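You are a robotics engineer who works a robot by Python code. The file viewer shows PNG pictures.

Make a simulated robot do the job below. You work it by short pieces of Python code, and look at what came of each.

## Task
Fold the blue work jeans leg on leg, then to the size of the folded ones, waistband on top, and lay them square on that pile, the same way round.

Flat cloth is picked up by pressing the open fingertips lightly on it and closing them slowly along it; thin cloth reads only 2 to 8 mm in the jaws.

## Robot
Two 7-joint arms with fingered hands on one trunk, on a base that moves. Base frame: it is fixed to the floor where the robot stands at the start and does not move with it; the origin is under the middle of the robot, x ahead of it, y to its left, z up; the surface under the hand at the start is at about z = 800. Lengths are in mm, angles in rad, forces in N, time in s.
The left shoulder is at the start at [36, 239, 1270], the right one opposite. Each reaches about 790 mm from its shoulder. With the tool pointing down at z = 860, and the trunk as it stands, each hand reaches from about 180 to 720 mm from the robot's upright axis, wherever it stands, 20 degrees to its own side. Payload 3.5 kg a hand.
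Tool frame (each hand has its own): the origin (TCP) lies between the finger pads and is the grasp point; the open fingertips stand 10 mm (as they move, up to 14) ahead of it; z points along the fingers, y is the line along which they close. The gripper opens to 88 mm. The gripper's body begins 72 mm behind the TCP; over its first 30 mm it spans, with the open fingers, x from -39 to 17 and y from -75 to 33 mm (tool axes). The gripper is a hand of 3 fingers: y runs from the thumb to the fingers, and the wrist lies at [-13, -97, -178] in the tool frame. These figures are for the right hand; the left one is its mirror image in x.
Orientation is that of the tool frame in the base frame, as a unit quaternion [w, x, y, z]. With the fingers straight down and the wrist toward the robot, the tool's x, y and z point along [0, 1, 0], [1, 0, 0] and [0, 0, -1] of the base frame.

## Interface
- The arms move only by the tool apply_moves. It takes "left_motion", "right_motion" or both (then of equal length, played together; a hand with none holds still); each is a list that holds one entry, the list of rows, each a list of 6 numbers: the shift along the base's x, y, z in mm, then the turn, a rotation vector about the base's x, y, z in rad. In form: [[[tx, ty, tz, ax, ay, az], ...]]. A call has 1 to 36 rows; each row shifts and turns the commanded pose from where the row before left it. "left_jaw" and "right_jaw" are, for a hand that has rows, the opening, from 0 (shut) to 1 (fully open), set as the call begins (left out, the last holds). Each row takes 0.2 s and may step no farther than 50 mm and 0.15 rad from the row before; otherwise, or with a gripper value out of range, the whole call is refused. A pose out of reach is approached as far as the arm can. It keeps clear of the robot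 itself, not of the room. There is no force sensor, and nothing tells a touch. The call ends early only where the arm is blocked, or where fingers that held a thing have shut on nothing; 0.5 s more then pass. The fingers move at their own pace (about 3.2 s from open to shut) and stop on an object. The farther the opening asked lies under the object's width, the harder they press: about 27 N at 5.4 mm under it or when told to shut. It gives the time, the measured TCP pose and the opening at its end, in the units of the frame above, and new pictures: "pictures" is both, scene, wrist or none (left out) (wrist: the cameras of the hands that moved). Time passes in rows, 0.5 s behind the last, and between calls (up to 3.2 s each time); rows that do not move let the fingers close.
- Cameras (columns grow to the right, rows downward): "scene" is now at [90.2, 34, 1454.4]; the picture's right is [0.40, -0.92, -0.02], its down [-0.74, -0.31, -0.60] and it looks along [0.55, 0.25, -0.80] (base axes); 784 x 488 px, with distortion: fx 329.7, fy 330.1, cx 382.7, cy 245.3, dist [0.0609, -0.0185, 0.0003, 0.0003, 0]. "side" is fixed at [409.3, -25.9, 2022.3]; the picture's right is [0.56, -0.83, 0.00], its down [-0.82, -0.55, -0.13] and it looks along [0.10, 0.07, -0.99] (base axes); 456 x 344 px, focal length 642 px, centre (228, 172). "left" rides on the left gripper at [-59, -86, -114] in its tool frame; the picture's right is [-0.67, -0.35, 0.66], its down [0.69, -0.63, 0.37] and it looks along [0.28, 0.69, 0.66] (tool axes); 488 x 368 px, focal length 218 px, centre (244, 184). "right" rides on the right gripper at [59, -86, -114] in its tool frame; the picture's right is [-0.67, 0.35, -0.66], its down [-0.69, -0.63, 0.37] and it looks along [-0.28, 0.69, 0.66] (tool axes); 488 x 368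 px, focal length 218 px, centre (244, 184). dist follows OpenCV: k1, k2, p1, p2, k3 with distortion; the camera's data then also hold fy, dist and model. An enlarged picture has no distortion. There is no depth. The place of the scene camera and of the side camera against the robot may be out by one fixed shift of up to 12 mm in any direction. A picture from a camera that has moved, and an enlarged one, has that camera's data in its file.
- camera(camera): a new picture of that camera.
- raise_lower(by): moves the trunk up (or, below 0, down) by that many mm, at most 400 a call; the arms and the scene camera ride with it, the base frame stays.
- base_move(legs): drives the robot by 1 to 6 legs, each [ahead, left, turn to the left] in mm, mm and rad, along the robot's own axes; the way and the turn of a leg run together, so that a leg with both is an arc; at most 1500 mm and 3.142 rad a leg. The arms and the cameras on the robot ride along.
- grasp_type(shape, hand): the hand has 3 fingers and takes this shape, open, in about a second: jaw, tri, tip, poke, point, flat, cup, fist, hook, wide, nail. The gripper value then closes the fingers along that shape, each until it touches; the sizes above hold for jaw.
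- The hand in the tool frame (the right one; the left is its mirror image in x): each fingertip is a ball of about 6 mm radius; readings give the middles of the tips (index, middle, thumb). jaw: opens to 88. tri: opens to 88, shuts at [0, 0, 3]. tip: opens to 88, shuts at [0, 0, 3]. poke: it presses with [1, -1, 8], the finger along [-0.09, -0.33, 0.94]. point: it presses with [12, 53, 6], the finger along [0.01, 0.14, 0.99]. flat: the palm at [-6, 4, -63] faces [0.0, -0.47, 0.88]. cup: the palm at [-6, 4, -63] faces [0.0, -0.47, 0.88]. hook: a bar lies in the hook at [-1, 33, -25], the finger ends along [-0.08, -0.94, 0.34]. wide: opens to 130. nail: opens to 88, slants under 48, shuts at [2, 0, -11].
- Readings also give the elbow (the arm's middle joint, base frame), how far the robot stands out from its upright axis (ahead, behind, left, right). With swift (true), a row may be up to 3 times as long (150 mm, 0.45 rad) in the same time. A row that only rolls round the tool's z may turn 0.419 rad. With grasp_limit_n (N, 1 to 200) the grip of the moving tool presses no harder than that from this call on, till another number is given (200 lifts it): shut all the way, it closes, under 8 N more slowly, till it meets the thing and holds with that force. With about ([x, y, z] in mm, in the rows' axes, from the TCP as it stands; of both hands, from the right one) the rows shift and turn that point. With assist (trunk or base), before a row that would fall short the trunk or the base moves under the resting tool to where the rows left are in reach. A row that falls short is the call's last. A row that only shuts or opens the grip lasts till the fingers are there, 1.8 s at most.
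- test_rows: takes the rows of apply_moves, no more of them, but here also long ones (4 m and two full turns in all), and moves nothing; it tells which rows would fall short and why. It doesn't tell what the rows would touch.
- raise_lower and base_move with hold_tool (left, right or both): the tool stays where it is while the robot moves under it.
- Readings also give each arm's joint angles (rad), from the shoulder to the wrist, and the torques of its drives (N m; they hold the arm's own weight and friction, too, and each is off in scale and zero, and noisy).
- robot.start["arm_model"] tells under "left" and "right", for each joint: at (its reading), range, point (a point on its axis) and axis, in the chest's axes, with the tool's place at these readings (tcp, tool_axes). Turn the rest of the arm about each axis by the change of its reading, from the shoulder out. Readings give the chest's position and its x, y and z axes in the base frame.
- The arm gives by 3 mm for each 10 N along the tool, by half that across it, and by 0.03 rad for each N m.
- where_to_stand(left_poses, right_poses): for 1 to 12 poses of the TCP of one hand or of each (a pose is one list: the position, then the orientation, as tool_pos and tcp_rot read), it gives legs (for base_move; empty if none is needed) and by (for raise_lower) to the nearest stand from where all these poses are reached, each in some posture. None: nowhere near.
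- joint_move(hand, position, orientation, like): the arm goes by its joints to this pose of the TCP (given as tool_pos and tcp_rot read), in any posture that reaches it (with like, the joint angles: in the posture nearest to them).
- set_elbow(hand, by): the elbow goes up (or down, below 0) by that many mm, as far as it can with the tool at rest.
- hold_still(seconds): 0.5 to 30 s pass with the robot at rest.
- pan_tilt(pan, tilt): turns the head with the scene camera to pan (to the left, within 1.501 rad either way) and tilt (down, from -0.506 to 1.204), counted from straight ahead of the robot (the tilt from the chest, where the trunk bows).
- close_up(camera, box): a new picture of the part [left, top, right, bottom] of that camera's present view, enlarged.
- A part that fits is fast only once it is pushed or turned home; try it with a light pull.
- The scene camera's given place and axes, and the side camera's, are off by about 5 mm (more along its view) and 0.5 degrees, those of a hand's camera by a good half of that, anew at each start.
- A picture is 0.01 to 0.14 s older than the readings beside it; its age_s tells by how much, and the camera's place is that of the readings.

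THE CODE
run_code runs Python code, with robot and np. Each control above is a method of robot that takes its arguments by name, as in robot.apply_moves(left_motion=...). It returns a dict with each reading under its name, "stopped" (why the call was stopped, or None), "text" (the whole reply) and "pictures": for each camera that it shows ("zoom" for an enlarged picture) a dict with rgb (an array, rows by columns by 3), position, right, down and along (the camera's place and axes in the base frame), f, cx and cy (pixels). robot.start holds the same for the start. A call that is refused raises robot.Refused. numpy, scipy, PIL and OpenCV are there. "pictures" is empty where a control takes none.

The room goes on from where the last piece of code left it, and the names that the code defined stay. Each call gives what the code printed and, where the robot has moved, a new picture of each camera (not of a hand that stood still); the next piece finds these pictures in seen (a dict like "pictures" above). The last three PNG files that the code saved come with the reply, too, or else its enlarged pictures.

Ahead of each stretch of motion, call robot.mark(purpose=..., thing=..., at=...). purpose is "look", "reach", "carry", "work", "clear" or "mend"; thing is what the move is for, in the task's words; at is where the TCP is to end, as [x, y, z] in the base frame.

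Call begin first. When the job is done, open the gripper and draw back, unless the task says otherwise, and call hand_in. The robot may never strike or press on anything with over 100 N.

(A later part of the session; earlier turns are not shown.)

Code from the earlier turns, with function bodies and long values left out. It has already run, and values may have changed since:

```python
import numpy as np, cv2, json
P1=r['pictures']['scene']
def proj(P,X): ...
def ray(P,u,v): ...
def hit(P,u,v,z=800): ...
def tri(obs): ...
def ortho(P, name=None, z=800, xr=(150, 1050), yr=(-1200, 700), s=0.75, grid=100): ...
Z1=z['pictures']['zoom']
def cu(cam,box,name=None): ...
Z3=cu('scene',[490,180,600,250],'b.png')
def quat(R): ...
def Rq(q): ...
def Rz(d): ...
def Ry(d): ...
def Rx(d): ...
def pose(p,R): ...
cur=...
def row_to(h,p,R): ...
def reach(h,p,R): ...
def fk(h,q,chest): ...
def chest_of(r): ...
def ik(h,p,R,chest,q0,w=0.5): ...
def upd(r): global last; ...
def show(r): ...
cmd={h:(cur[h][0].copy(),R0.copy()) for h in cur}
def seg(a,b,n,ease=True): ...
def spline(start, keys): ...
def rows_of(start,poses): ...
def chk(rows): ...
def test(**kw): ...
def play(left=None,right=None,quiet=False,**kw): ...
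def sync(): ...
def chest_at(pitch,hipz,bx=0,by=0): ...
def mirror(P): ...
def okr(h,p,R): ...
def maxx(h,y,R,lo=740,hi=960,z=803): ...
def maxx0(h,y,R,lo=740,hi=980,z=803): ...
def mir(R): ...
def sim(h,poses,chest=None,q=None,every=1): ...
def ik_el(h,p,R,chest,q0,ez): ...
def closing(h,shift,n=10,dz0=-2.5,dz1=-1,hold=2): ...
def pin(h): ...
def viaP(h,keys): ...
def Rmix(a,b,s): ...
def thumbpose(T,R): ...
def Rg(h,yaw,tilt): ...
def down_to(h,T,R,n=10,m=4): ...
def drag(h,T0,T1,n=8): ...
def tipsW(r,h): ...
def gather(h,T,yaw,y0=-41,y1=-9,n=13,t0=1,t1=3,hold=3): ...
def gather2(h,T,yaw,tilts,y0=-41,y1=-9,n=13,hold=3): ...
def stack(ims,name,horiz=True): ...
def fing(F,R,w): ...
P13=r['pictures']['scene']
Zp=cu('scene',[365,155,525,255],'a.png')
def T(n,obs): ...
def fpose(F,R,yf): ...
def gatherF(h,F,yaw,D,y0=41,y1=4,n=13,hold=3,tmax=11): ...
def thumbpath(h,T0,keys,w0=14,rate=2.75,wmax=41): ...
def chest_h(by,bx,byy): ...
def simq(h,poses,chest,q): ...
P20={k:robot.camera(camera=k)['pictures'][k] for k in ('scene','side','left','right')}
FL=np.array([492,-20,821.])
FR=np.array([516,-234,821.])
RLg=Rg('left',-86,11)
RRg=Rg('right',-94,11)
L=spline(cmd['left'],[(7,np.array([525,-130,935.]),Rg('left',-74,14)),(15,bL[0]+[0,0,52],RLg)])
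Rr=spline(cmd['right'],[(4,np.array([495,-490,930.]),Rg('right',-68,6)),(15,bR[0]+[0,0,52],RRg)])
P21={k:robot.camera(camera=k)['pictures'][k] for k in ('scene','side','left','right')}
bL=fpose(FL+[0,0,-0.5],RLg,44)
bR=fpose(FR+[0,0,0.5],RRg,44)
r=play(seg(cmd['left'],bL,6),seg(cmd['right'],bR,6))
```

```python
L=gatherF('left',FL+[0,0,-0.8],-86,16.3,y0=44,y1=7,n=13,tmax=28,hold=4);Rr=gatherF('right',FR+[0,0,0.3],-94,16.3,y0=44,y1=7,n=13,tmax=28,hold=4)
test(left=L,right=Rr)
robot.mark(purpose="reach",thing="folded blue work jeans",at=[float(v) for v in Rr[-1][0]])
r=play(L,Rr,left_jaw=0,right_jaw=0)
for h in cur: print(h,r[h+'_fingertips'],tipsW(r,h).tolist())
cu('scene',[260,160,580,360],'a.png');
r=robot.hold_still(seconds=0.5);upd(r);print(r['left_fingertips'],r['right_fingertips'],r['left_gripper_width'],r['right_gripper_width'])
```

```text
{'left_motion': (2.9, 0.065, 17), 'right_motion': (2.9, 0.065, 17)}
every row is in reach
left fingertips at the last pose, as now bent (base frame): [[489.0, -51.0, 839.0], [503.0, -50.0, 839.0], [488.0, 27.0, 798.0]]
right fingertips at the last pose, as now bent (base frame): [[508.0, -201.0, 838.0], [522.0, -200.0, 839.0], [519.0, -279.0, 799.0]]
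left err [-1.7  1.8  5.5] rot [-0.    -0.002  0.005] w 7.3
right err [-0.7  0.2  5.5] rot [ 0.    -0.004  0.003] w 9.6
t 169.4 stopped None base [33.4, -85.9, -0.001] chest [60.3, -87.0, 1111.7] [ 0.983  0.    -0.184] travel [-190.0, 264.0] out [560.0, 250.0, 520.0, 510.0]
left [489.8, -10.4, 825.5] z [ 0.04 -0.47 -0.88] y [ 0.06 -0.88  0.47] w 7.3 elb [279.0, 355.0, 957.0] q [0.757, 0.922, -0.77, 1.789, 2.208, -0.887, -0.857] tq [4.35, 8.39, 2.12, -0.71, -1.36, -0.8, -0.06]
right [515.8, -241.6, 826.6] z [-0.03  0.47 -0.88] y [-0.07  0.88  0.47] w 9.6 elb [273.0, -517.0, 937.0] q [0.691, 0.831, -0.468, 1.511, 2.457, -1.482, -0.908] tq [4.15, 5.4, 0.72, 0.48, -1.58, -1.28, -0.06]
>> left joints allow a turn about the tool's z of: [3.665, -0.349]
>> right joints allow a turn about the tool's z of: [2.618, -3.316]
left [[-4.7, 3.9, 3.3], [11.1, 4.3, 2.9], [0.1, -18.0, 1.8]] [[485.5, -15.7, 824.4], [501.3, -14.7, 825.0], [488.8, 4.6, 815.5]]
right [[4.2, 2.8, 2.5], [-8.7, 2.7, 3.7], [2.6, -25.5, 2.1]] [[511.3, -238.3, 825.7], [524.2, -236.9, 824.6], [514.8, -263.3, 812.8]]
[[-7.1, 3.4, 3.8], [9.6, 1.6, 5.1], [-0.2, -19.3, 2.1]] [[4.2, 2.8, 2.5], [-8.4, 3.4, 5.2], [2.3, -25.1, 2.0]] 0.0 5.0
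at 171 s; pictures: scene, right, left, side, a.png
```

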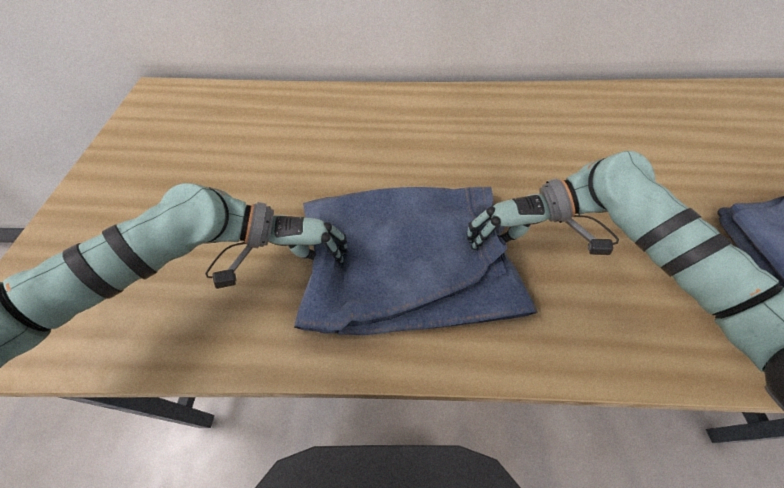

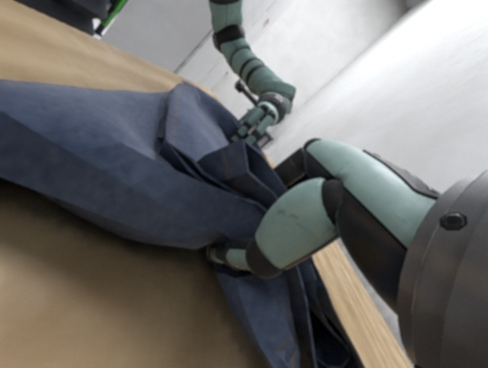

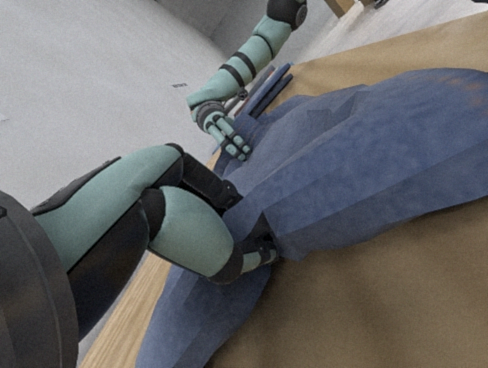

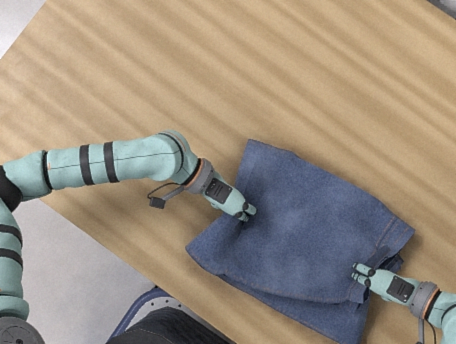

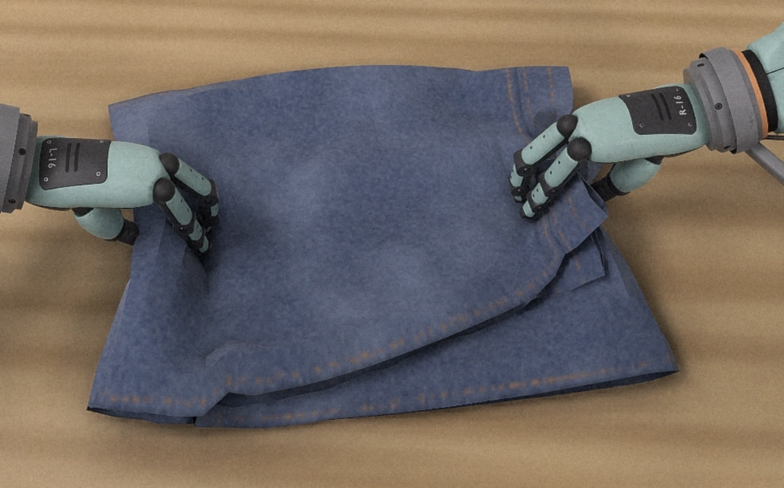

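```python
off={'left':np.array([0,4,3.5]),'right':np.array([0,4,3.5])}
pl,pr=pin('left'),pin('right');print(pl,pr)
u=np.array([0.07,-0.9976,0])
L=viaP('left',[(4,pl+u*4+[0,0,40],Rg('left',-86,28)),(10,pl+u*14+[0,0,135],Rg('left',-86,24))])
Rr=viaP('right',[(4,pr-u*4+[0,0,40],Rg('right',-94,28)),(10,pr-u*14+[0,0,135],Rg('right',-94,24))])
test(left=L,right=Rr)
robot.mark(purpose="carry",thing="folded blue work jeans",at=[float(v) for v in Rr[-1][0]])
r=play(L,Rr);print(r['left_fingertips'],r['right_fingertips'])
cu('scene',[230,100,610,360],'a.png');
```

```text
[491.81522607 -17.35760967 818.79158531] [ 516.18477393 -236.64239033  819.89158531]
{'left_motion': (19.0, 0.012, 10), 'right_motion': (19.0, 0.012, 10)}
every row is in reach
left fingertips at the last pose, as now bent (base frame): [[486.0, -29.0, 954.0], [502.0, -28.0, 953.0], [491.0, -8.0, 947.0]]
right fingertips at the last pose, as now bent (base frame): [[510.0, -224.0, 955.0], [524.0, -221.0, 953.0], [514.0, -249.0, 945.0]]
left err [-0.2  1.9  0.5] rot [-0.003 -0.003  0.004] w 0.0
right err [-0.5  0.7 -0.9] rot [ 0.002  0.004 -0.001] w 4.0
t 173.1 stopped None base [33.4, -86.0, -0.001] chest [63.9, -87.3, 1111.5] [ 0.982  0.    -0.188] travel [-190.0, 264.0] out [560.0, 250.0, 520.0, 530.0]
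left [492.2, -24.4, 955.9] z [ 0.03 -0.41 -0.91] y [ 0.07 -0.91  0.41] w 0.0 elb [318.0, 366.0, 1042.0] q [1.059, 1.075, -0.777, 1.974, 2.196, -0.932, -0.421] tq [8.05, 6.73, 7.18, -0.24, 0.49, 0.8, 0.13]
right [515.1, -227.0, 955.6] z [-0.03  0.41 -0.91] y [-0.06  0.91  0.41] w 4.0 elb [303.0, -538.0, 1005.0] q [0.901, 0.995, -0.466, 1.73, 2.506, -1.463, -0.557] tq [10.77, 5.94, 9.56, 1.27, 0.75, 0.81, 0.02]
>> left joints allow a turn about the tool's z of: [1.396, -0.349]
>> right joints allow a turn about the tool's z of: [2.618, -0.698]
[[-6.2, 1.9, 2.1], [10.1, 1.5, 4.3], [-0.2, -19.3, 2.1]] [[5.7, 2.3, 2.9], [-8.9, 1.6, 4.1], [1.7, -24.6, 1.6]]
at 174 s; pictures: scene, right, left, side, a.png
```

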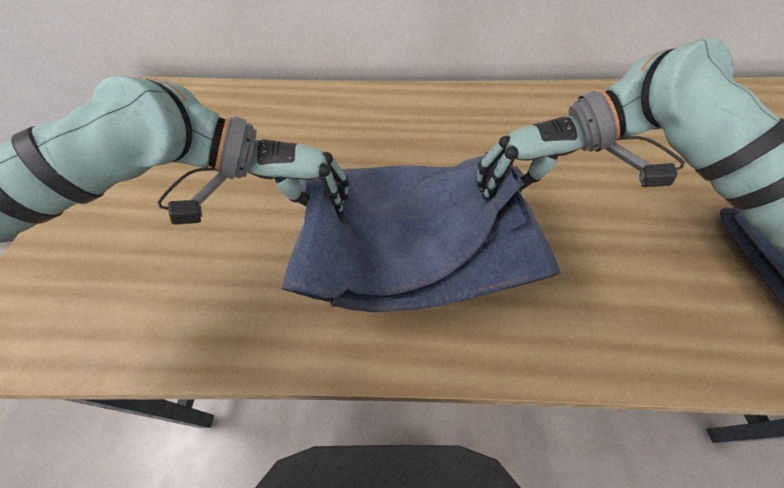

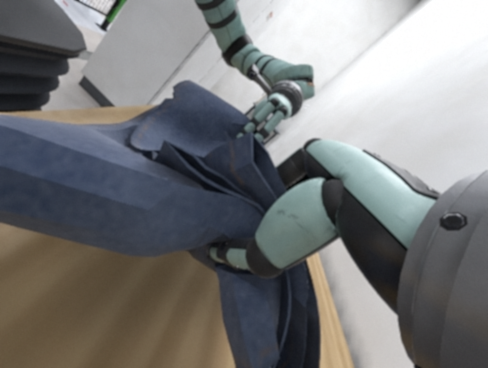

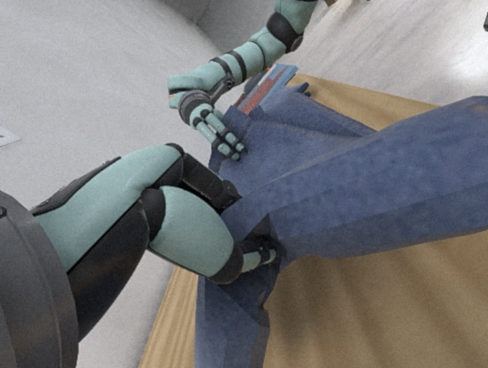

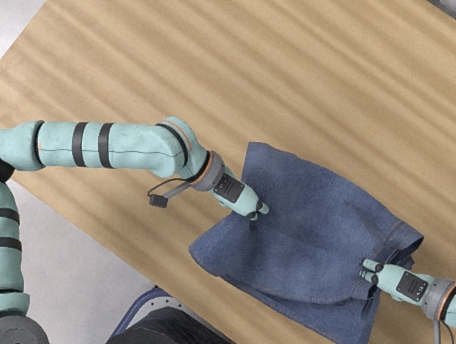

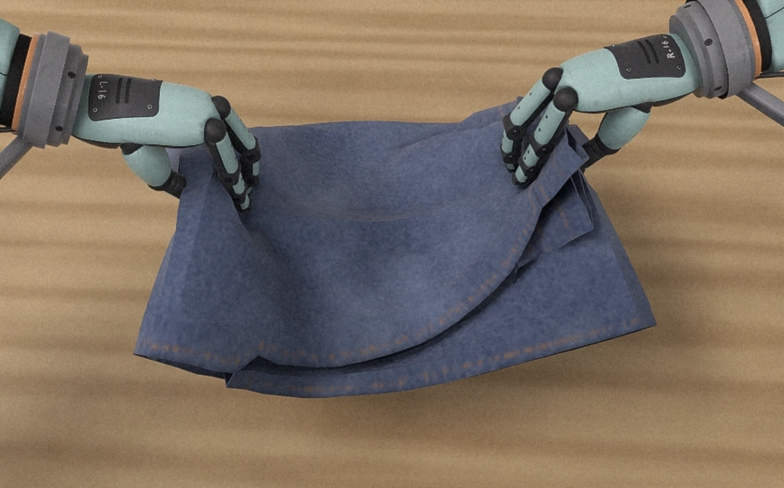

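```python
P22={k:robot.camera(camera=k)['pictures'][k] for k in ('scene','side')}
T('near-left corner',[(P22['scene'],282,289),(P22['side'],189,250)])
T('hem corner',[(P22['scene'],331,303),(P22['side'],215,277)])
# silhouettes: height at which both views agree on the near and far edge
for z in (840,860,880,900,920):
    print(z,'near',hit(P22['scene'],380,311,z).round(),hit(P22['side'],262,303,z).round(),'far',hit(P22['scene'],410,166,z).round(),hit(P22['side'],345,179,z).round())
```

```text
near-left corner [379.  30. 944.] [1.6 1.6]
hem corner [365. -29. 938.] [0.8 0.8]
840 near [395. -83. 840.] [ 370. -126.  840.] far [ 692. -139.  840.] [ 644. -129.  840.]
860 near [387. -83. 860.] [ 371. -125.  860.] far [ 670. -137.  860.] [ 640. -128.  860.]
880 near [379. -83. 880.] [ 372. -123.  880.] far [ 649. -134.  880.] [ 636. -126.  880.]
900 near [371. -84. 900.] [ 372. -121.  900.] far [ 628. -132.  900.] [ 632. -124.  900.]
920 near [362. -84. 920.] [ 373. -120.  920.] far [ 606. -130.  920.] [ 628. -122.  920.]
at 174 s; pictures: none, as the robot has not moved
```

```python
robot.mark(purpose="carry",thing="folded blue work jeans",at=[494,-967,956])
r=robot.base_move(legs=[[-21,-738,0]]);upd(r);show(r);print(r['left_fingertips'],r['right_fingertips'])
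P23={k:robot.camera(camera=k)['pictures'][k] for k in ('scene','left','right')}
Zq=cu('scene',[240,130,600,380],'a.png')
```

```text
t 178.6 stopped None base [10.5, -851.9, -0.009] chest [39.9, -851.3, 1111.5] [ 0.982 -0.01  -0.188] travel [-190.0, 264.0] out [560.0, 250.0, 520.0, 530.0]
left [468.7, -793.5, 955.7] z [ 0.03 -0.4  -0.91] y [ 0.06 -0.91  0.41] w 0.0 elb [299.0, -403.0, 1042.0] q [1.065, 1.073, -0.78, 1.974, 2.194, -0.934, -0.415] tq [9.18, 6.98, 7.11, 0.42, 0.41, 0.76, 0.21]
right [489.1, -995.4, 955.9] z [-0.03  0.41 -0.91] y [-0.05  0.91  0.41] w 3.6 elb [274.0, -1306.0, 1005.0] q [0.899, 0.995, -0.464, 1.733, 2.506, -1.461, -0.557] tq [10.88, 6.56, 8.99, 1.15, 0.63, 0.76, 0.03]
[[-6.2, 1.9, 2.1], [10.1, 1.5, 4.3], [-0.2, -19.3, 2.1]] [[5.7, 2.3, 2.9], [-8.9, 1.6, 4.1], [1.1, -24.0, 1.5]]
at 179 s; pictures: scene, right, left, side, a.png
```

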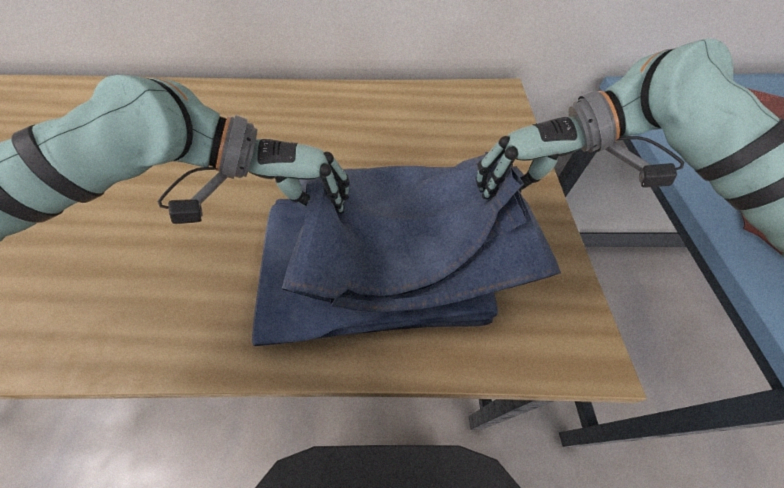

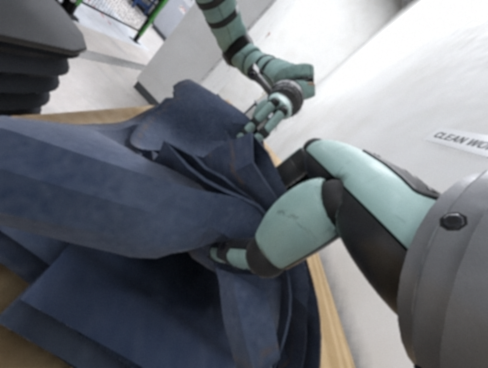

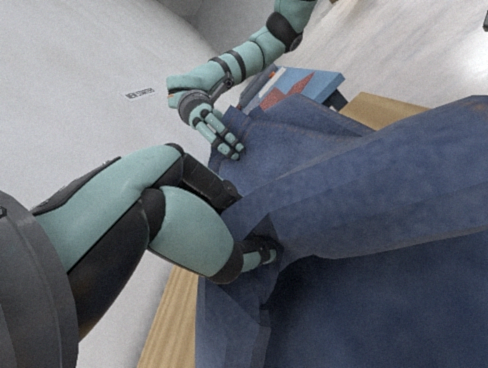

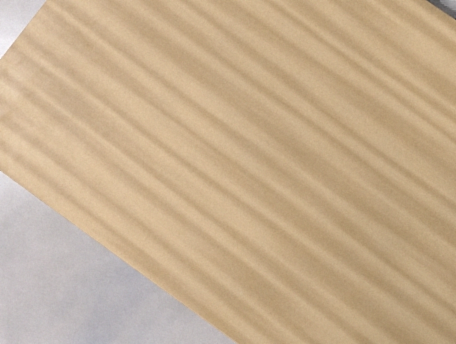

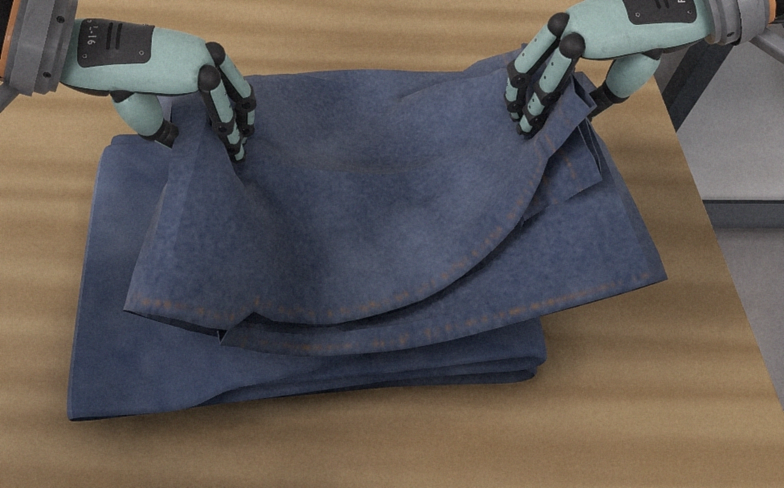

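```python
a=T('near-left top',[(Zq,69,417),(Z1,358,446)])
b=T('far-left top',[(Zq,111,137),(Z1,108,243),(Zp,79,289)])
c=T('knee near top',[(Zq,546,358),(Z1,598,258)])
d=T('knee near bottom',[(Zq,534,376),(Z1,580,286)])
e=T('waistband near',[(P23['right'],2,320),(Z1,552,200)])
f=T('hip notch',[(Zq,224,394),(Z3,572,256)])
print('table corner',hit(P23['scene'],645,399,801).round(),hit(P1,684,192,801).round())
stack([ortho(P23['scene'],None,z=835,xr=(290,680),yr=(-1120,-620),s=1.8,grid=50),ortho(Z1,None,z=835,xr=(290,680),yr=(-1120,-620),s=1.8,grid=50)],'a.png')
```

```text
near-left top [ 326. -682.  845.] [0.4 0.4]
far-left top [ 575. -671.  852.] [2.6 2.2 1.9]
knee near top [  366. -1018.   843.] [0.6 0.6]
knee near bottom [  364. -1017.   815.] [1.1 1.1]
waistband near [  432. -1055.   843.] [3. 3.]
hip notch [ 343. -787.  847.] [3. 3.]
table corner [  264. -1200.   801.] [  267. -1207.   801.]
at 179 s; pictures: a.png
```

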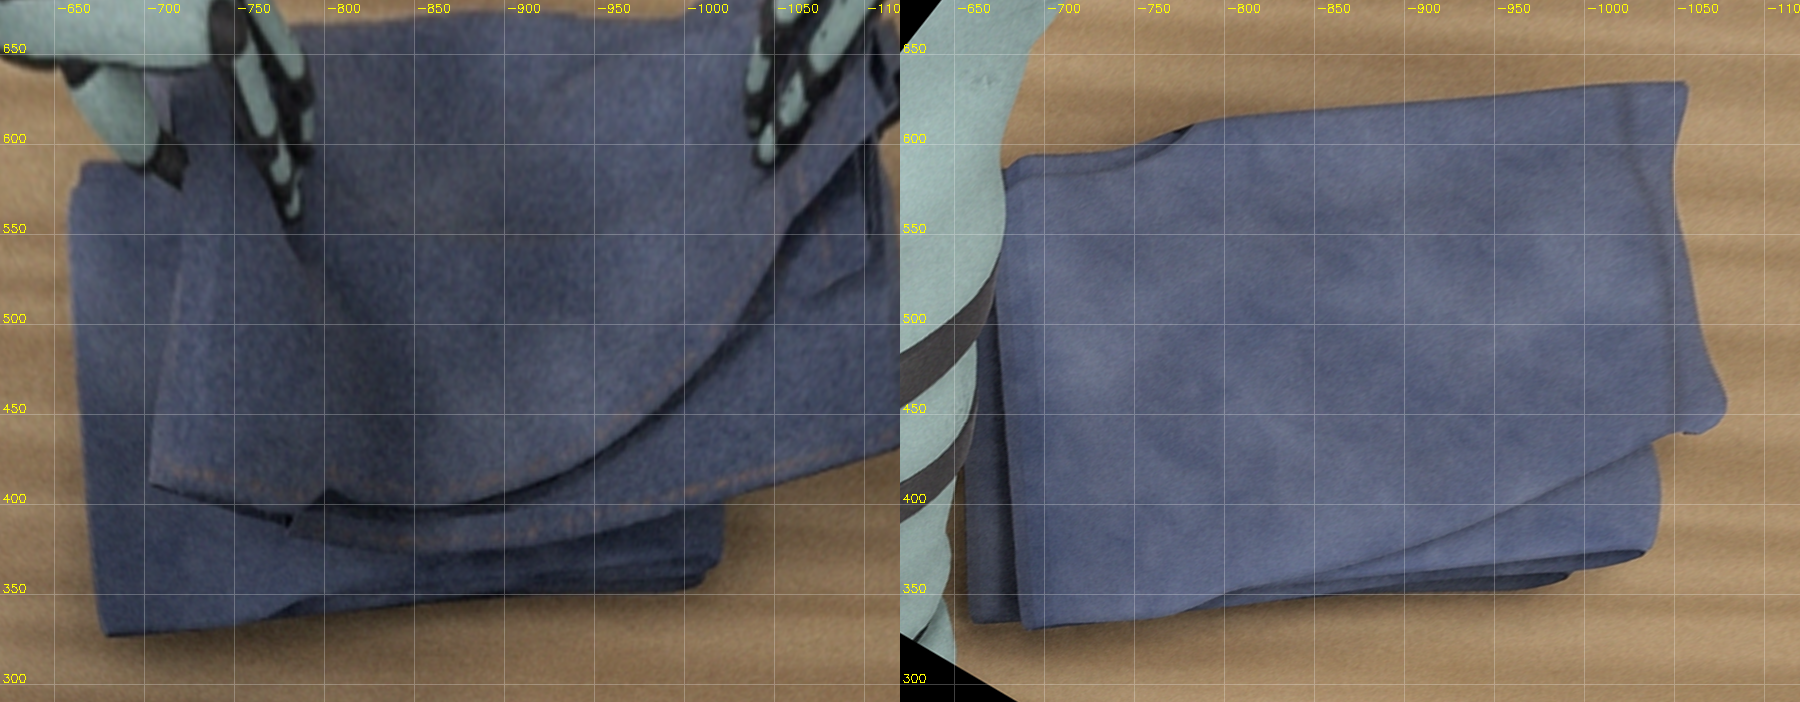

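```python
sync();print(pin('left'),pin('right'))
TLp=np.array([457.5,-743,873.]);TRp=np.array([487,-959,873.]);u=(TRp-TLp)/np.linalg.norm(TRp-TLp)
RL=Rg('left',-84.2,27);RR=Rg('right',-95.8,27)
L=viaP('left',[(6,TLp+u*12+[0,0,58],Rg('left',-84.2,25)),(10,TLp+u*5+[0,0,24],RL),(14,TLp,RL)])
Rr=viaP('right',[(6,TRp-u*12+[0,0,58],Rg('right',-95.8,25)),(10,TRp-u*5+[0,0,24],RR),(14,TRp,RR)])
test(left=L,right=Rr)
robot.mark(purpose="carry",thing="folded blue work jeans",at=[float(v) for v in Rr[-1][0]])
r=play(L,Rr)
for h in cur: print(h,r[h+'_fingertips'],tipsW(r,h).tolist())
Zs=cu('scene',[210,130,570,380],'a.png')
ortho(Zs,'b.png',z=855,xr=(290,680),yr=(-1120,-620),s=2,grid=50);
```

```text
[ 469.02368198 -798.56475779  954.12093112] [ 488.78929803 -990.32749984  954.34333485]
{'left_motion': (10.7, 0.009, 14), 'right_motion': (12.1, 0.009, 14)}
every row is in reach
left fingertips at the last pose, as now bent (base frame): [[451.0, -743.0, 873.0], [467.0, -741.0, 871.0], [455.0, -723.0, 864.0]]
right fingertips at the last pose, as now bent (base frame): [[482.0, -963.0, 872.0], [496.0, -961.0, 871.0], [488.0, -985.0, 862.0]]
left err [-1.9 -0.8  7.3] rot [-0.003 -0.007 -0.001] w 0.0
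right err [-1.9 -2.5  8.8] rot [ 0.002 -0.002 -0.005] w 3.6
t 182.2 stopped None base [10.4, -851.7, -0.009] chest [34.2, -852.6, 1112.1] [ 0.983 -0.01  -0.182] travel [-190.0, 264.0] out [570.0, 250.0, 550.0, 500.0]
left [455.1, -738.7, 881.6] z [ 0.05 -0.45 -0.89] y [ 0.09 -0.89  0.46] w 0.0 elb [239.0, -376.0, 995.0] q [0.724, 1.1, -0.654, 1.939, 2.278, -0.913, -0.756] tq [2.39, 8.07, -0.13, -1.16, -1.7, -2.37, 0.08]
right [485.6, -966.6, 883.1] z [-0.04  0.45 -0.89] y [-0.09  0.89  0.46] w 3.6 elb [270.0, -1276.0, 955.0] q [0.808, 0.833, -0.508, 1.637, 2.41, -1.429, -0.726] tq [3.04, 4.81, -2.62, -0.9, -2.79, -2.46, -0.31]
>> left joints allow a turn about the tool's z of: [3.84, -0.349]
>> right joints allow a turn about the tool's z of: [2.618, -1.047]
left [[-5.5, 2.1, 2.5], [10.1, 1.5, 4.3], [-0.2, -19.3, 2.1]] [[449.9, -742.2, 880.3], [465.5, -741.0, 878.5], [453.3, -722.6, 870.9]]
right [[5.5, -0.1, 3.0], [-8.9, 1.6, 4.1], [1.6, -24.9, 2.7]] [[480.0, -965.9, 880.4], [494.2, -962.5, 880.2], [486.1, -987.6, 869.4]]
at 183 s; pictures: scene, right, left, side, a.png, b.png
```

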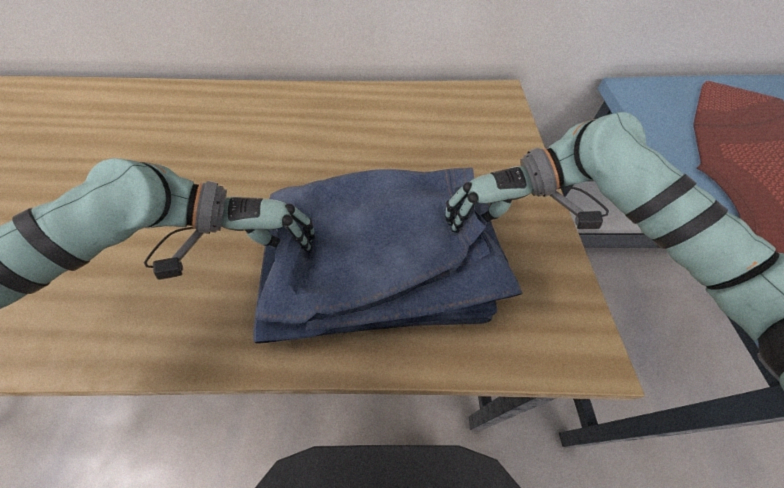

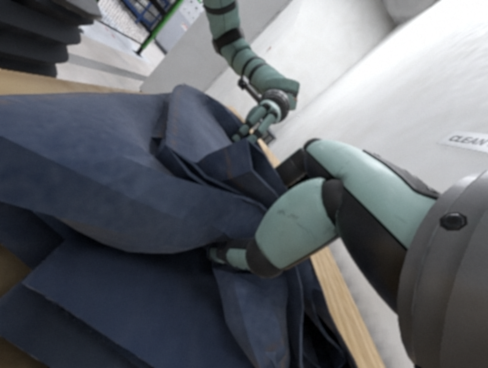

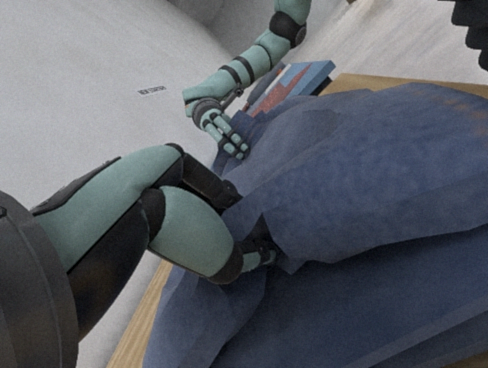

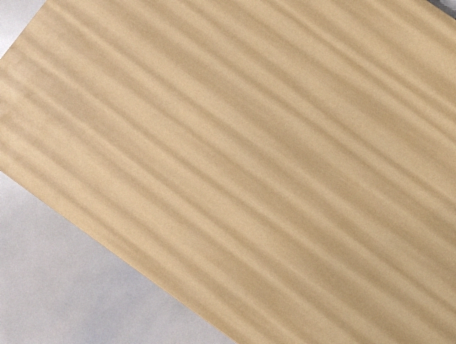

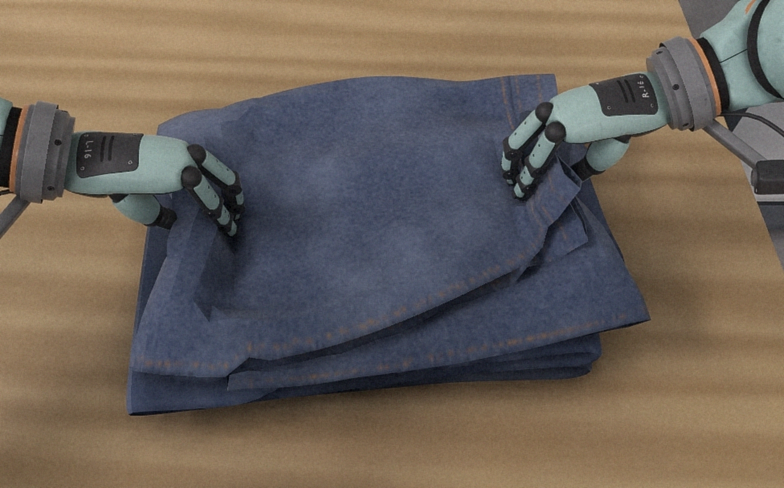

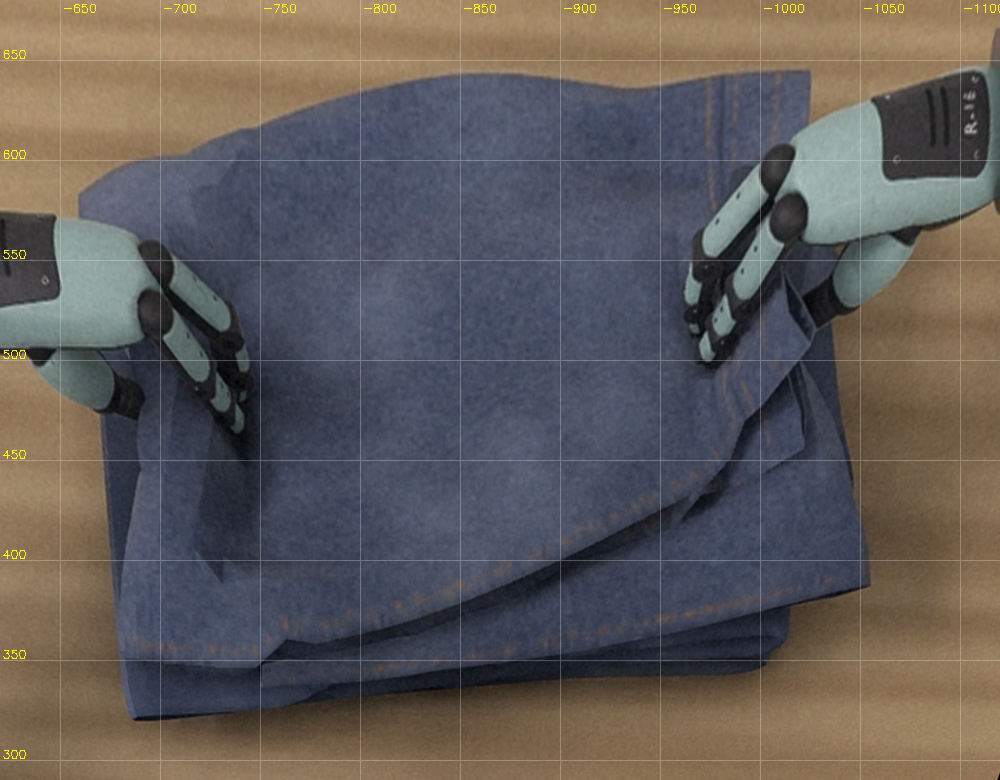

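```python
def ungather(h,F,yaw,D,n=14,y0=3,y1=44,s0=24):
    out=[]
    for i in range(1,n+1):
        s=min(1,max(0,(i-1)/(n-2)));yf=y0+(y1-y0)*s;sep=s0+(88-s0)*s
        t=min(27,np.degrees(np.arcsin(min(1,D/sep))))
        out.append(fpose(F,Rg(h,yaw,t),yf))
    return out
FLp=TLp+[0,0,8];FRp=TRp+[0,0,9]
L=ungather('left',FLp,-84.2,12.5);Rr=ungather('right',FRp,-95.8,13)
test(left=L,right=Rr)
robot.mark(purpose="clear",thing="folded blue work jeans",at=[float(v) for v in Rr[-1][0]])
r=play(L,Rr,left_jaw=0.9,right_jaw=0.9)
for h in cur: print(h,r[h+'_fingertips'],tipsW(r,h).tolist())
Zs=cu('scene',[210,130,570,380],'a.png')
```

```text
{'left_motion': (8.5, 0.071, 14), 'right_motion': (9.5, 0.075, 14)}
every row is in reach
left fingertips at the last pose, as now bent (base frame): [[448.0, -703.0, 876.0], [463.0, -701.0, 874.0], [451.0, -682.0, 874.0]]
right fingertips at the last pose, as now bent (base frame): [[486.0, -1003.0, 877.0], [500.0, -1001.0, 876.0], [491.0, -1028.0, 874.0]]
left err [ 0.4 -1.1  1.2] rot [-0.004 -0.005 -0.001] w 78.9
right err [-0.5 -0.3  0.8] rot [ 0.006  0.003 -0.005] w 81.2
t 187.2 stopped None base [10.4, -851.7, -0.009] chest [38.7, -852.0, 1111.5] [ 0.982 -0.01  -0.187] travel [-190.0, 264.0] out [570.0, 250.0, 560.0, 520.0]
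left [453.4, -700.3, 879.4] z [ 0.02 -0.14 -0.99] y [ 0.1  -0.98  0.15] w 78.9 elb [256.0, -366.0, 1052.0] q [0.929, 1.243, -0.81, 2.011, 2.126, -1.052, -0.433] tq [5.96, 7.82, 5.31, 0.43, -0.1, -0.06, 0.16]
right [490.9, -1003.1, 879.8] z [-0.02  0.15 -0.99] y [-0.09  0.98  0.15] w 81.2 elb [285.0, -1294.0, 1001.0] q [0.939, 0.962, -0.63, 1.707, 2.288, -1.517, -0.527] tq [9.8, 5.64, 7.15, 1.24, 0.02, 0.06, 0.02]
>> left joints allow a turn about the tool's z of: [4.014, -2.094]
>> right joints allow a turn about the tool's z of: [2.443, -1.047]
left [[-5.6, 44.5, 2.6], [9.2, 46.0, 2.8], [-0.3, -46.7, 3.1]] [[452.3, -745.0, 883.3], [467.1, -745.1, 883.4], [448.6, -654.8, 869.5]]
right [[4.7, 46.2, 3.4], [-9.0, 46.3, 3.3], [-0.3, -46.6, 2.1]] [[481.8, -957.6, 883.6], [495.4, -956.2, 883.6], [495.6, -1048.6, 870.6]]
at 187 s; pictures: scene, right, left, side, a.png
```

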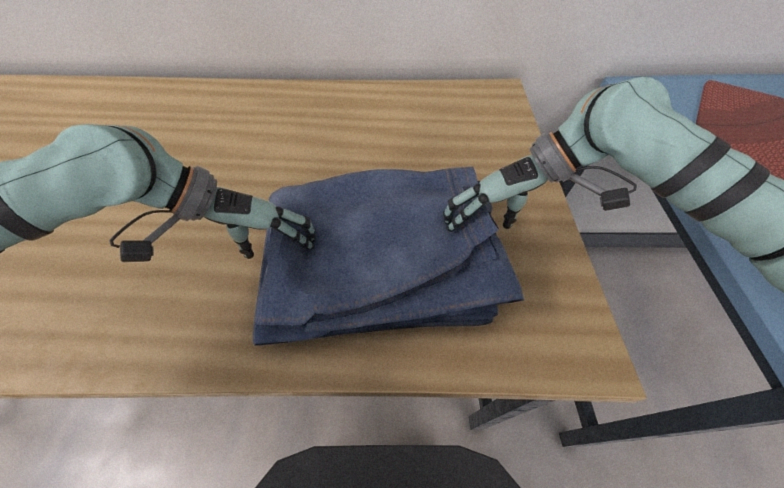

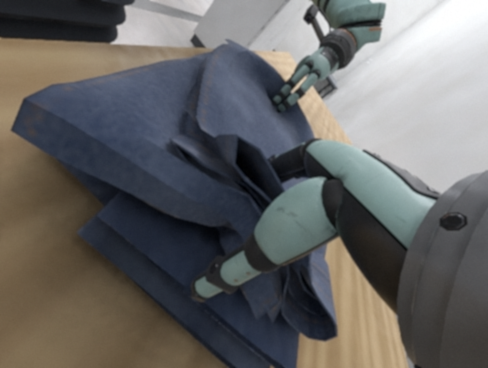

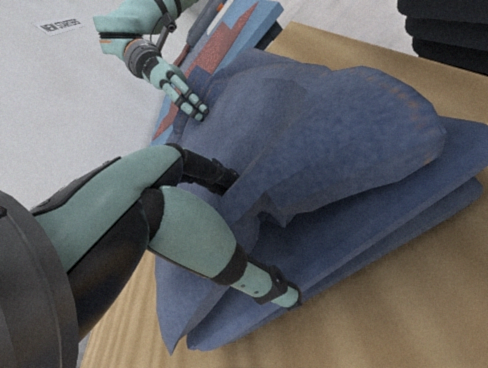

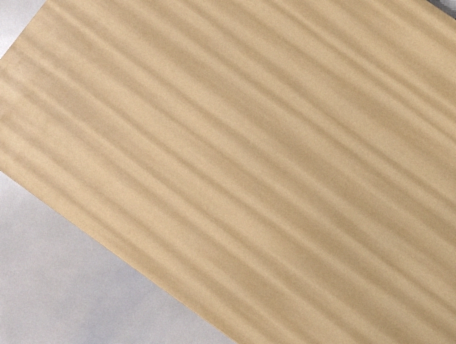

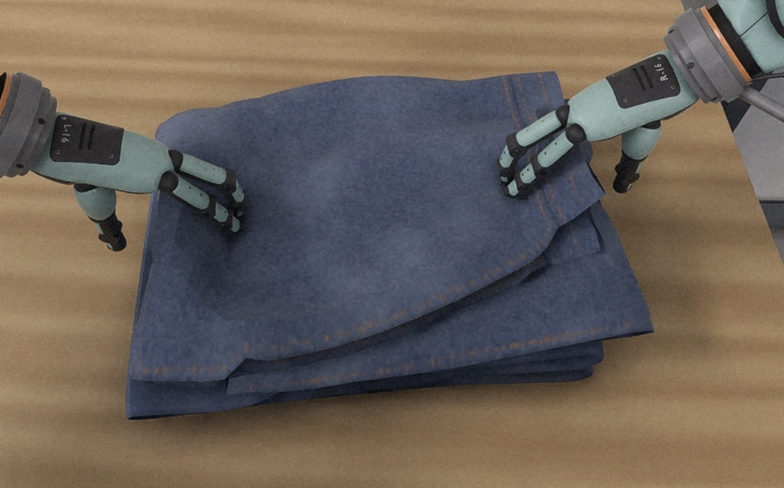

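```python
def smooth(h,F,d):
    R=cmd[h][1];P=lambda s,z:fpose(np.array([*(F+d*s)[:2],z]),R,46)[0]
    return spline(cmd[h],[(4,P(38,882),R),(8,P(78,880),R),(10,P(92,897),R),(15,P(125,975),R)])
L=smooth('left',FLp,-u);Rr=smooth('right',FRp,u)
test(left=L,right=Rr)
robot.mark(purpose="clear",thing="folded blue work jeans",at=[float(v) for v in Rr[-1][0]])
r=play(L,Rr,left_jaw=1.0,right_jaw=1.0)
Zs=cu('scene',[210,130,570,380],'a.png')
stack([ortho(Zs,None,z=z,xr=(290,680),yr=(-1120,-620),s=1.8,grid=50) for z in (870,)]+[ortho(Z1,None,z=848,xr=(290,680),yr=(-1120,-620),s=1.8,grid=50)],'b.png')
```

```text
{'left_motion': (20.7, 0.0, 15), 'right_motion': (20.7, 0.0, 15)}
every row is in reach
left fingertips at the last pose, as now bent (base frame): [[435.0, -620.0, 976.0], [449.0, -620.0, 976.0], [431.0, -530.0, 963.0]]
right fingertips at the last pose, as now bent (base frame): [[498.0, -1084.0, 976.0], [512.0, -1082.0, 976.0], [512.0, -1175.0, 963.0]]
left err [ 0.2 -0.8  0.6] rot [-0.001 -0.007 -0.   ] w 87.5
right err [-0.9 -0.6  0.4] rot [ 0.004  0.003 -0.007] w 87.5
t 190.6 stopped None base [10.4, -851.7, -0.009] chest [38.3, -851.8, 1111.9] [ 0.982 -0.01  -0.186] travel [-190.0, 264.0] out [590.0, 250.0, 600.0, 550.0]
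left [436.1, -574.2, 972.5] z [ 0.02 -0.14 -0.99] y [ 0.1  -0.98  0.14] w 87.5 elb [174.0, -324.9, 1143.0] q [0.773, 1.656, -0.548, 1.946, 2.719, -1.281, -0.744] tq [5.96, 9.69, 5.64, -1.12, 0.39, 0.28, 0.2]
right [507.7, -1129.2, 972.1] z [-0.02  0.15 -0.99] y [-0.09  0.98  0.15] w 87.5 elb [262.0, -1336.0, 1072.0] q [1.028, 1.222, -0.543, 1.508, 2.724, -1.843, -0.593] tq [9.94, 7.12, 7.78, 0.81, 0.41, 0.39, -0.01]
>> left joints allow a turn about the tool's z of: [0.524, -0.873]
>> right joints allow a turn about the tool's z of: [2.793, -0.175]
at 191 s; pictures: scene, right, left, side, a.png, b.png
```

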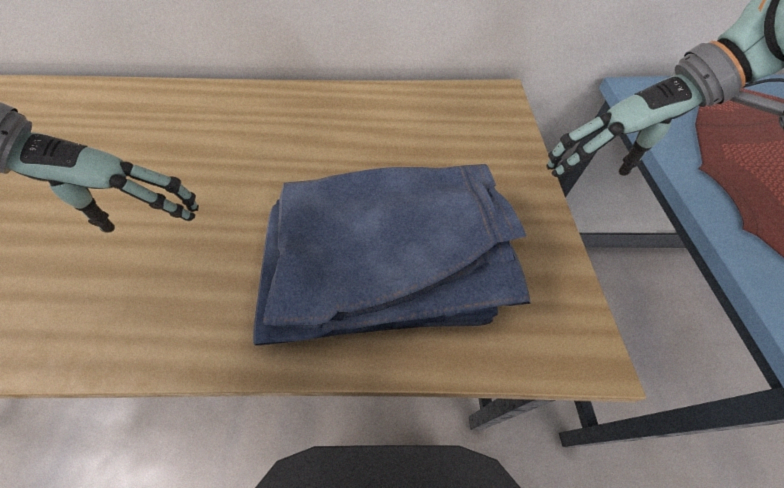

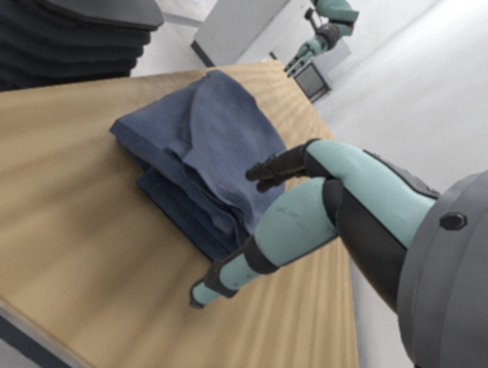

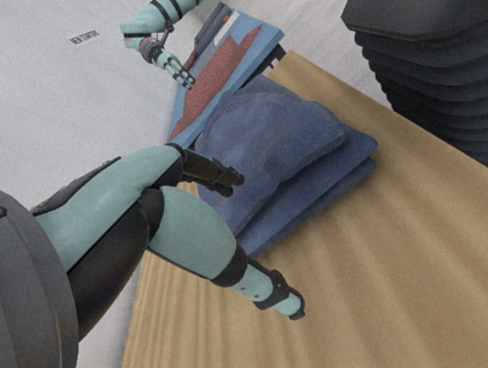

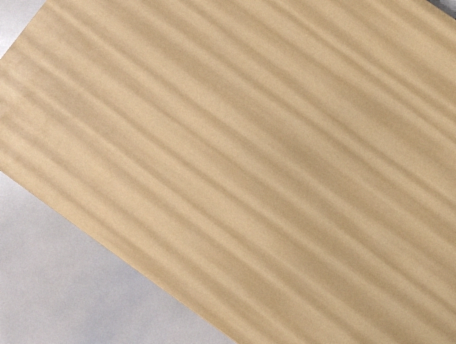

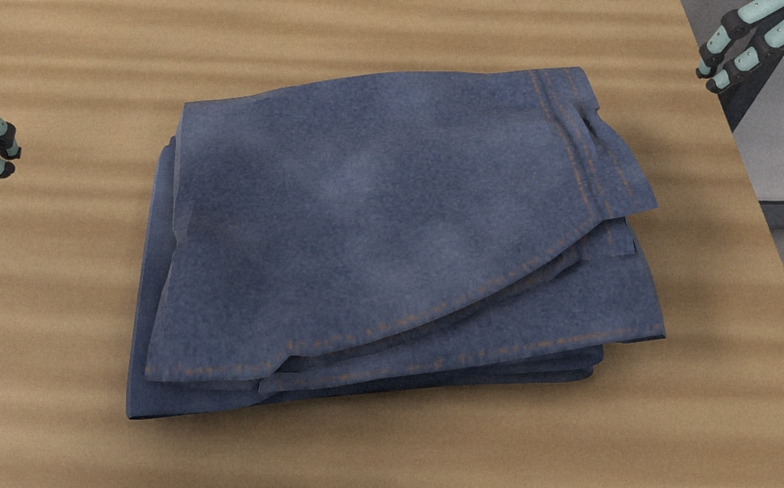

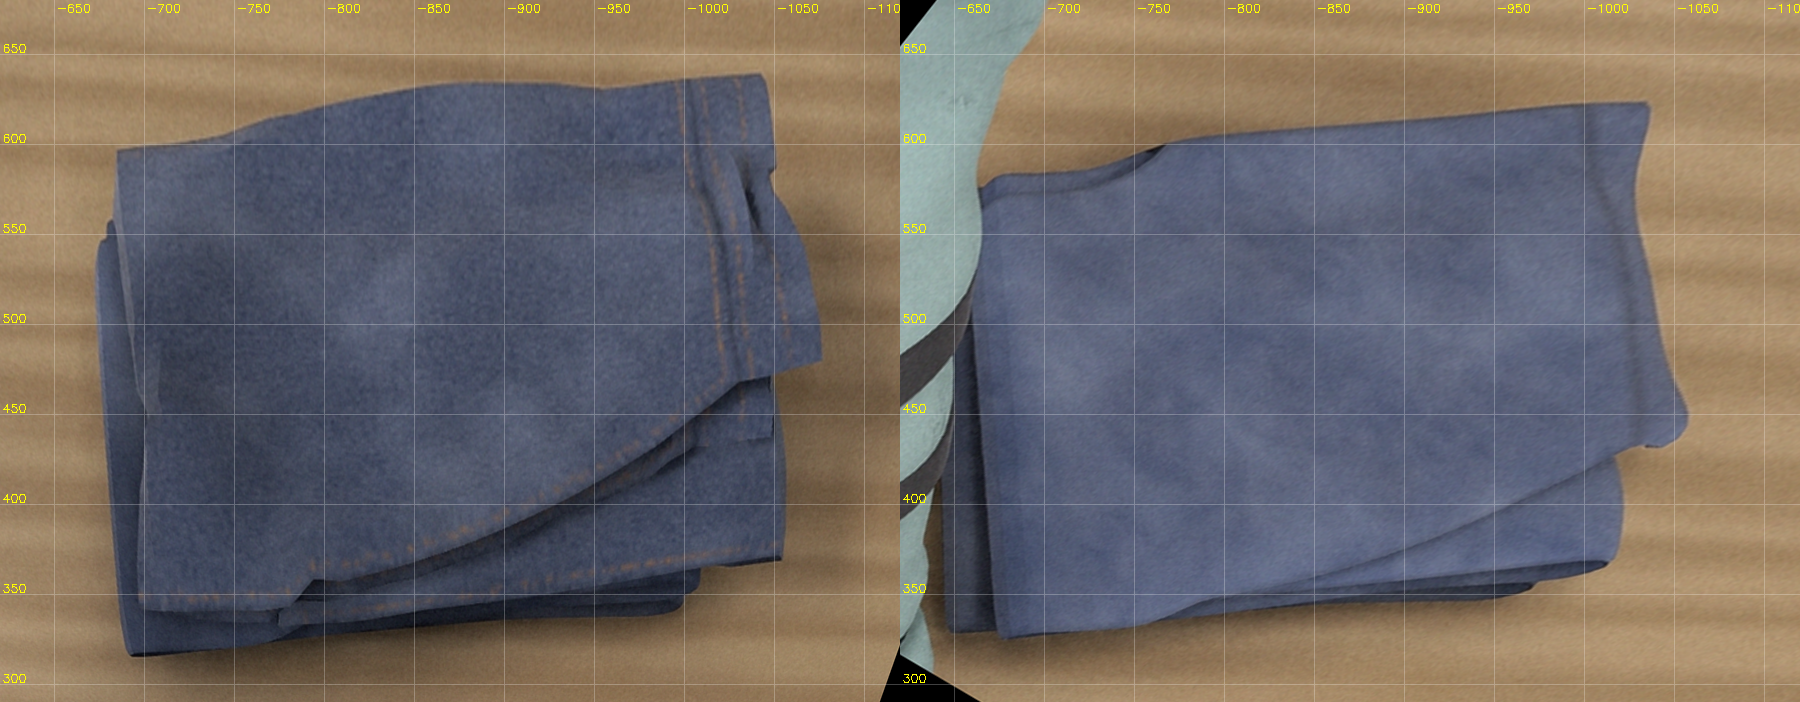

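```python
ZL=cu('left',[190,60,400,270],'a.png');ZR=cu('right',[95,55,305,275],'b.png')
```

```text
at 191 s; pictures: a.png, b.png
```

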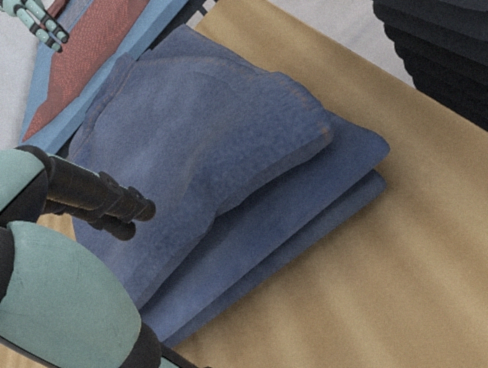

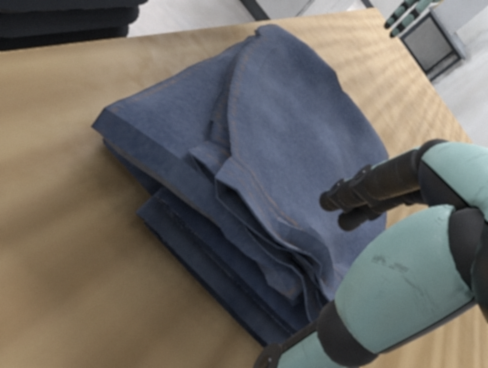

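```python
T('pile NL',[(Zs,128,416),(ZL,389,150)])
T('mine NL',[(Zs,146,376),(ZL,333,133)])
T('mine KN',[(Zs,665,337),(ZR,91,127)])
T('mine KN top',[(Zs,660,328),(ZR,106,107)])
T('mine W near',[(Zs,657,208),(ZR,215,177)])
T('mine W near inner',[(Zs,634,253),(ZR,189,151)])
T('mine dent',[(Zs,178,245),(ZL,217,215)])
T('mine hip notch',[(Zs,291,356),(ZR,253,36)])
for z in (860,875,890): print(z,'FL',hit(Zs,184,102,z).round(),'WF',hit(Zs,583,68,z).round(),'far mid',hit(Zs,400,72,z).round())
```

```text
pile NL [ 326. -678.  835.] [2.5 2.5]
mine NL [ 344. -696.  864.] [2.1 2.1]
mine KN [  371. -1058.   863.] [1.6 1.6]
mine KN top [  370. -1050.   878.] [3. 3.]
mine W near [  448. -1055.   910.] [2. 2.]
mine W near inner [  422. -1038.   893.] [1.4 1.4]
mine dent [ 446. -703.  869.] [1.7 1.7]
mine hip notch [ 347. -799.  881.] [6.2 6.2]
860 FL [ 607. -681.  860.] WF [  647. -1051.   860.] far mid [ 644. -878.  860.]
875 FL [ 592. -687.  875.] WF [  631. -1044.   875.] far mid [ 628. -877.  875.]
890 FL [ 577. -693.  890.] WF [  615. -1037.   890.] far mid [ 612. -876.  890.]
at 191 s; pictures: none, as the robot has not moved
```

```python
def onto(h,F,D):
    R=cmd[h][1];P=lambda X:fpose(X,R,50)[0]
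    return spline(cmd[h],[(6,P(F+[0,0,42]),R),(9,P(F+[0,0,4]),R),(10,P(F),R),(11,P(F),R),(15,P(F+D),R)])
D=np.array([-10,18,0.])
L=onto('left',np.array([465,-757,878.]),D+[-3,0,0]);Rr=onto('right',np.array([492,-992,879.]),D+[3,0,0])
test(left=L,right=Rr)
robot.mark(purpose="mend",thing="folded blue work jeans on the pile",at=[float(v) for v in Rr[-1][0]])
r=play(L,Rr)
for h in cur: print(h,tipsW(r,h).tolist())
Zt=cu('scene',[210,130,570,380],'a.png')
stack([ortho(Zs,None,z=870,xr=(290,680),yr=(-1120,-620),s=1.8,grid=50),ortho(Zt,None,z=870,xr=(290,680),yr=(-1120,-620),s=1.8,grid=50)],'b.png')
```

```text
{'left_motion': (37.1, 0.0, 15), 'right_motion': (24.5, 0.0, 15)}
every row is in reach
left fingertips at the last pose, as now bent (base frame): [[447.0, -740.0, 880.0], [461.0, -740.0, 879.0], [442.0, -642.0, 867.0]]
right fingertips at the last pose, as now bent (base frame): [[479.0, -976.0, 881.0], [494.0, -973.0, 880.0], [494.0, -1074.0, 867.0]]
left err [ 0.9 -1.1  1. ] rot [-0.002 -0.003 -0.001] w 87.8
right err [-1.2 -0.4  0.8] rot [ 0.006  0.001 -0.007] w 87.5
t 194.0 stopped None base [10.4, -851.7, -0.009] chest [38.5, -852.1, 1111.9] [ 0.982 -0.01  -0.186] travel [-190.0, 264.0] out [560.0, 250.0, 560.0, 530.0]
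left [447.8, -690.4, 875.4] z [ 0.02 -0.14 -0.99] y [ 0.1  -0.98  0.14] w 87.8 elb [247.0, -360.0, 1053.0] q [0.89, 1.267, -0.791, 2.023, 2.14, -1.051, -0.463] tq [6.31, 8.17, 4.64, 0.19, 0.09, -0.24, 0.14]
right [488.8, -1024.1, 875.9] z [-0.02  0.15 -0.99] y [-0.09  0.98  0.15] w 87.5 elb [274.0, -1304.0, 1002.0] q [0.901, 0.998, -0.606, 1.7, 2.321, -1.532, -0.571] tq [9.21, 5.06, 6.36, 1.35, 0.2, 0.33, -0.05]
>> left joints allow a turn about the tool's z of: [4.014, -2.094]
>> right joints allow a turn about the tool's z of: [2.443, -1.047]
left [[447.9, -740.6, 880.8], [462.3, -738.4, 878.9], [443.4, -640.4, 867.2]]
right [[479.4, -976.0, 882.3], [493.2, -975.2, 879.4], [493.4, -1074.2, 866.8]]
at 194 s; pictures: scene, right, left, side, a.png, b.png
```

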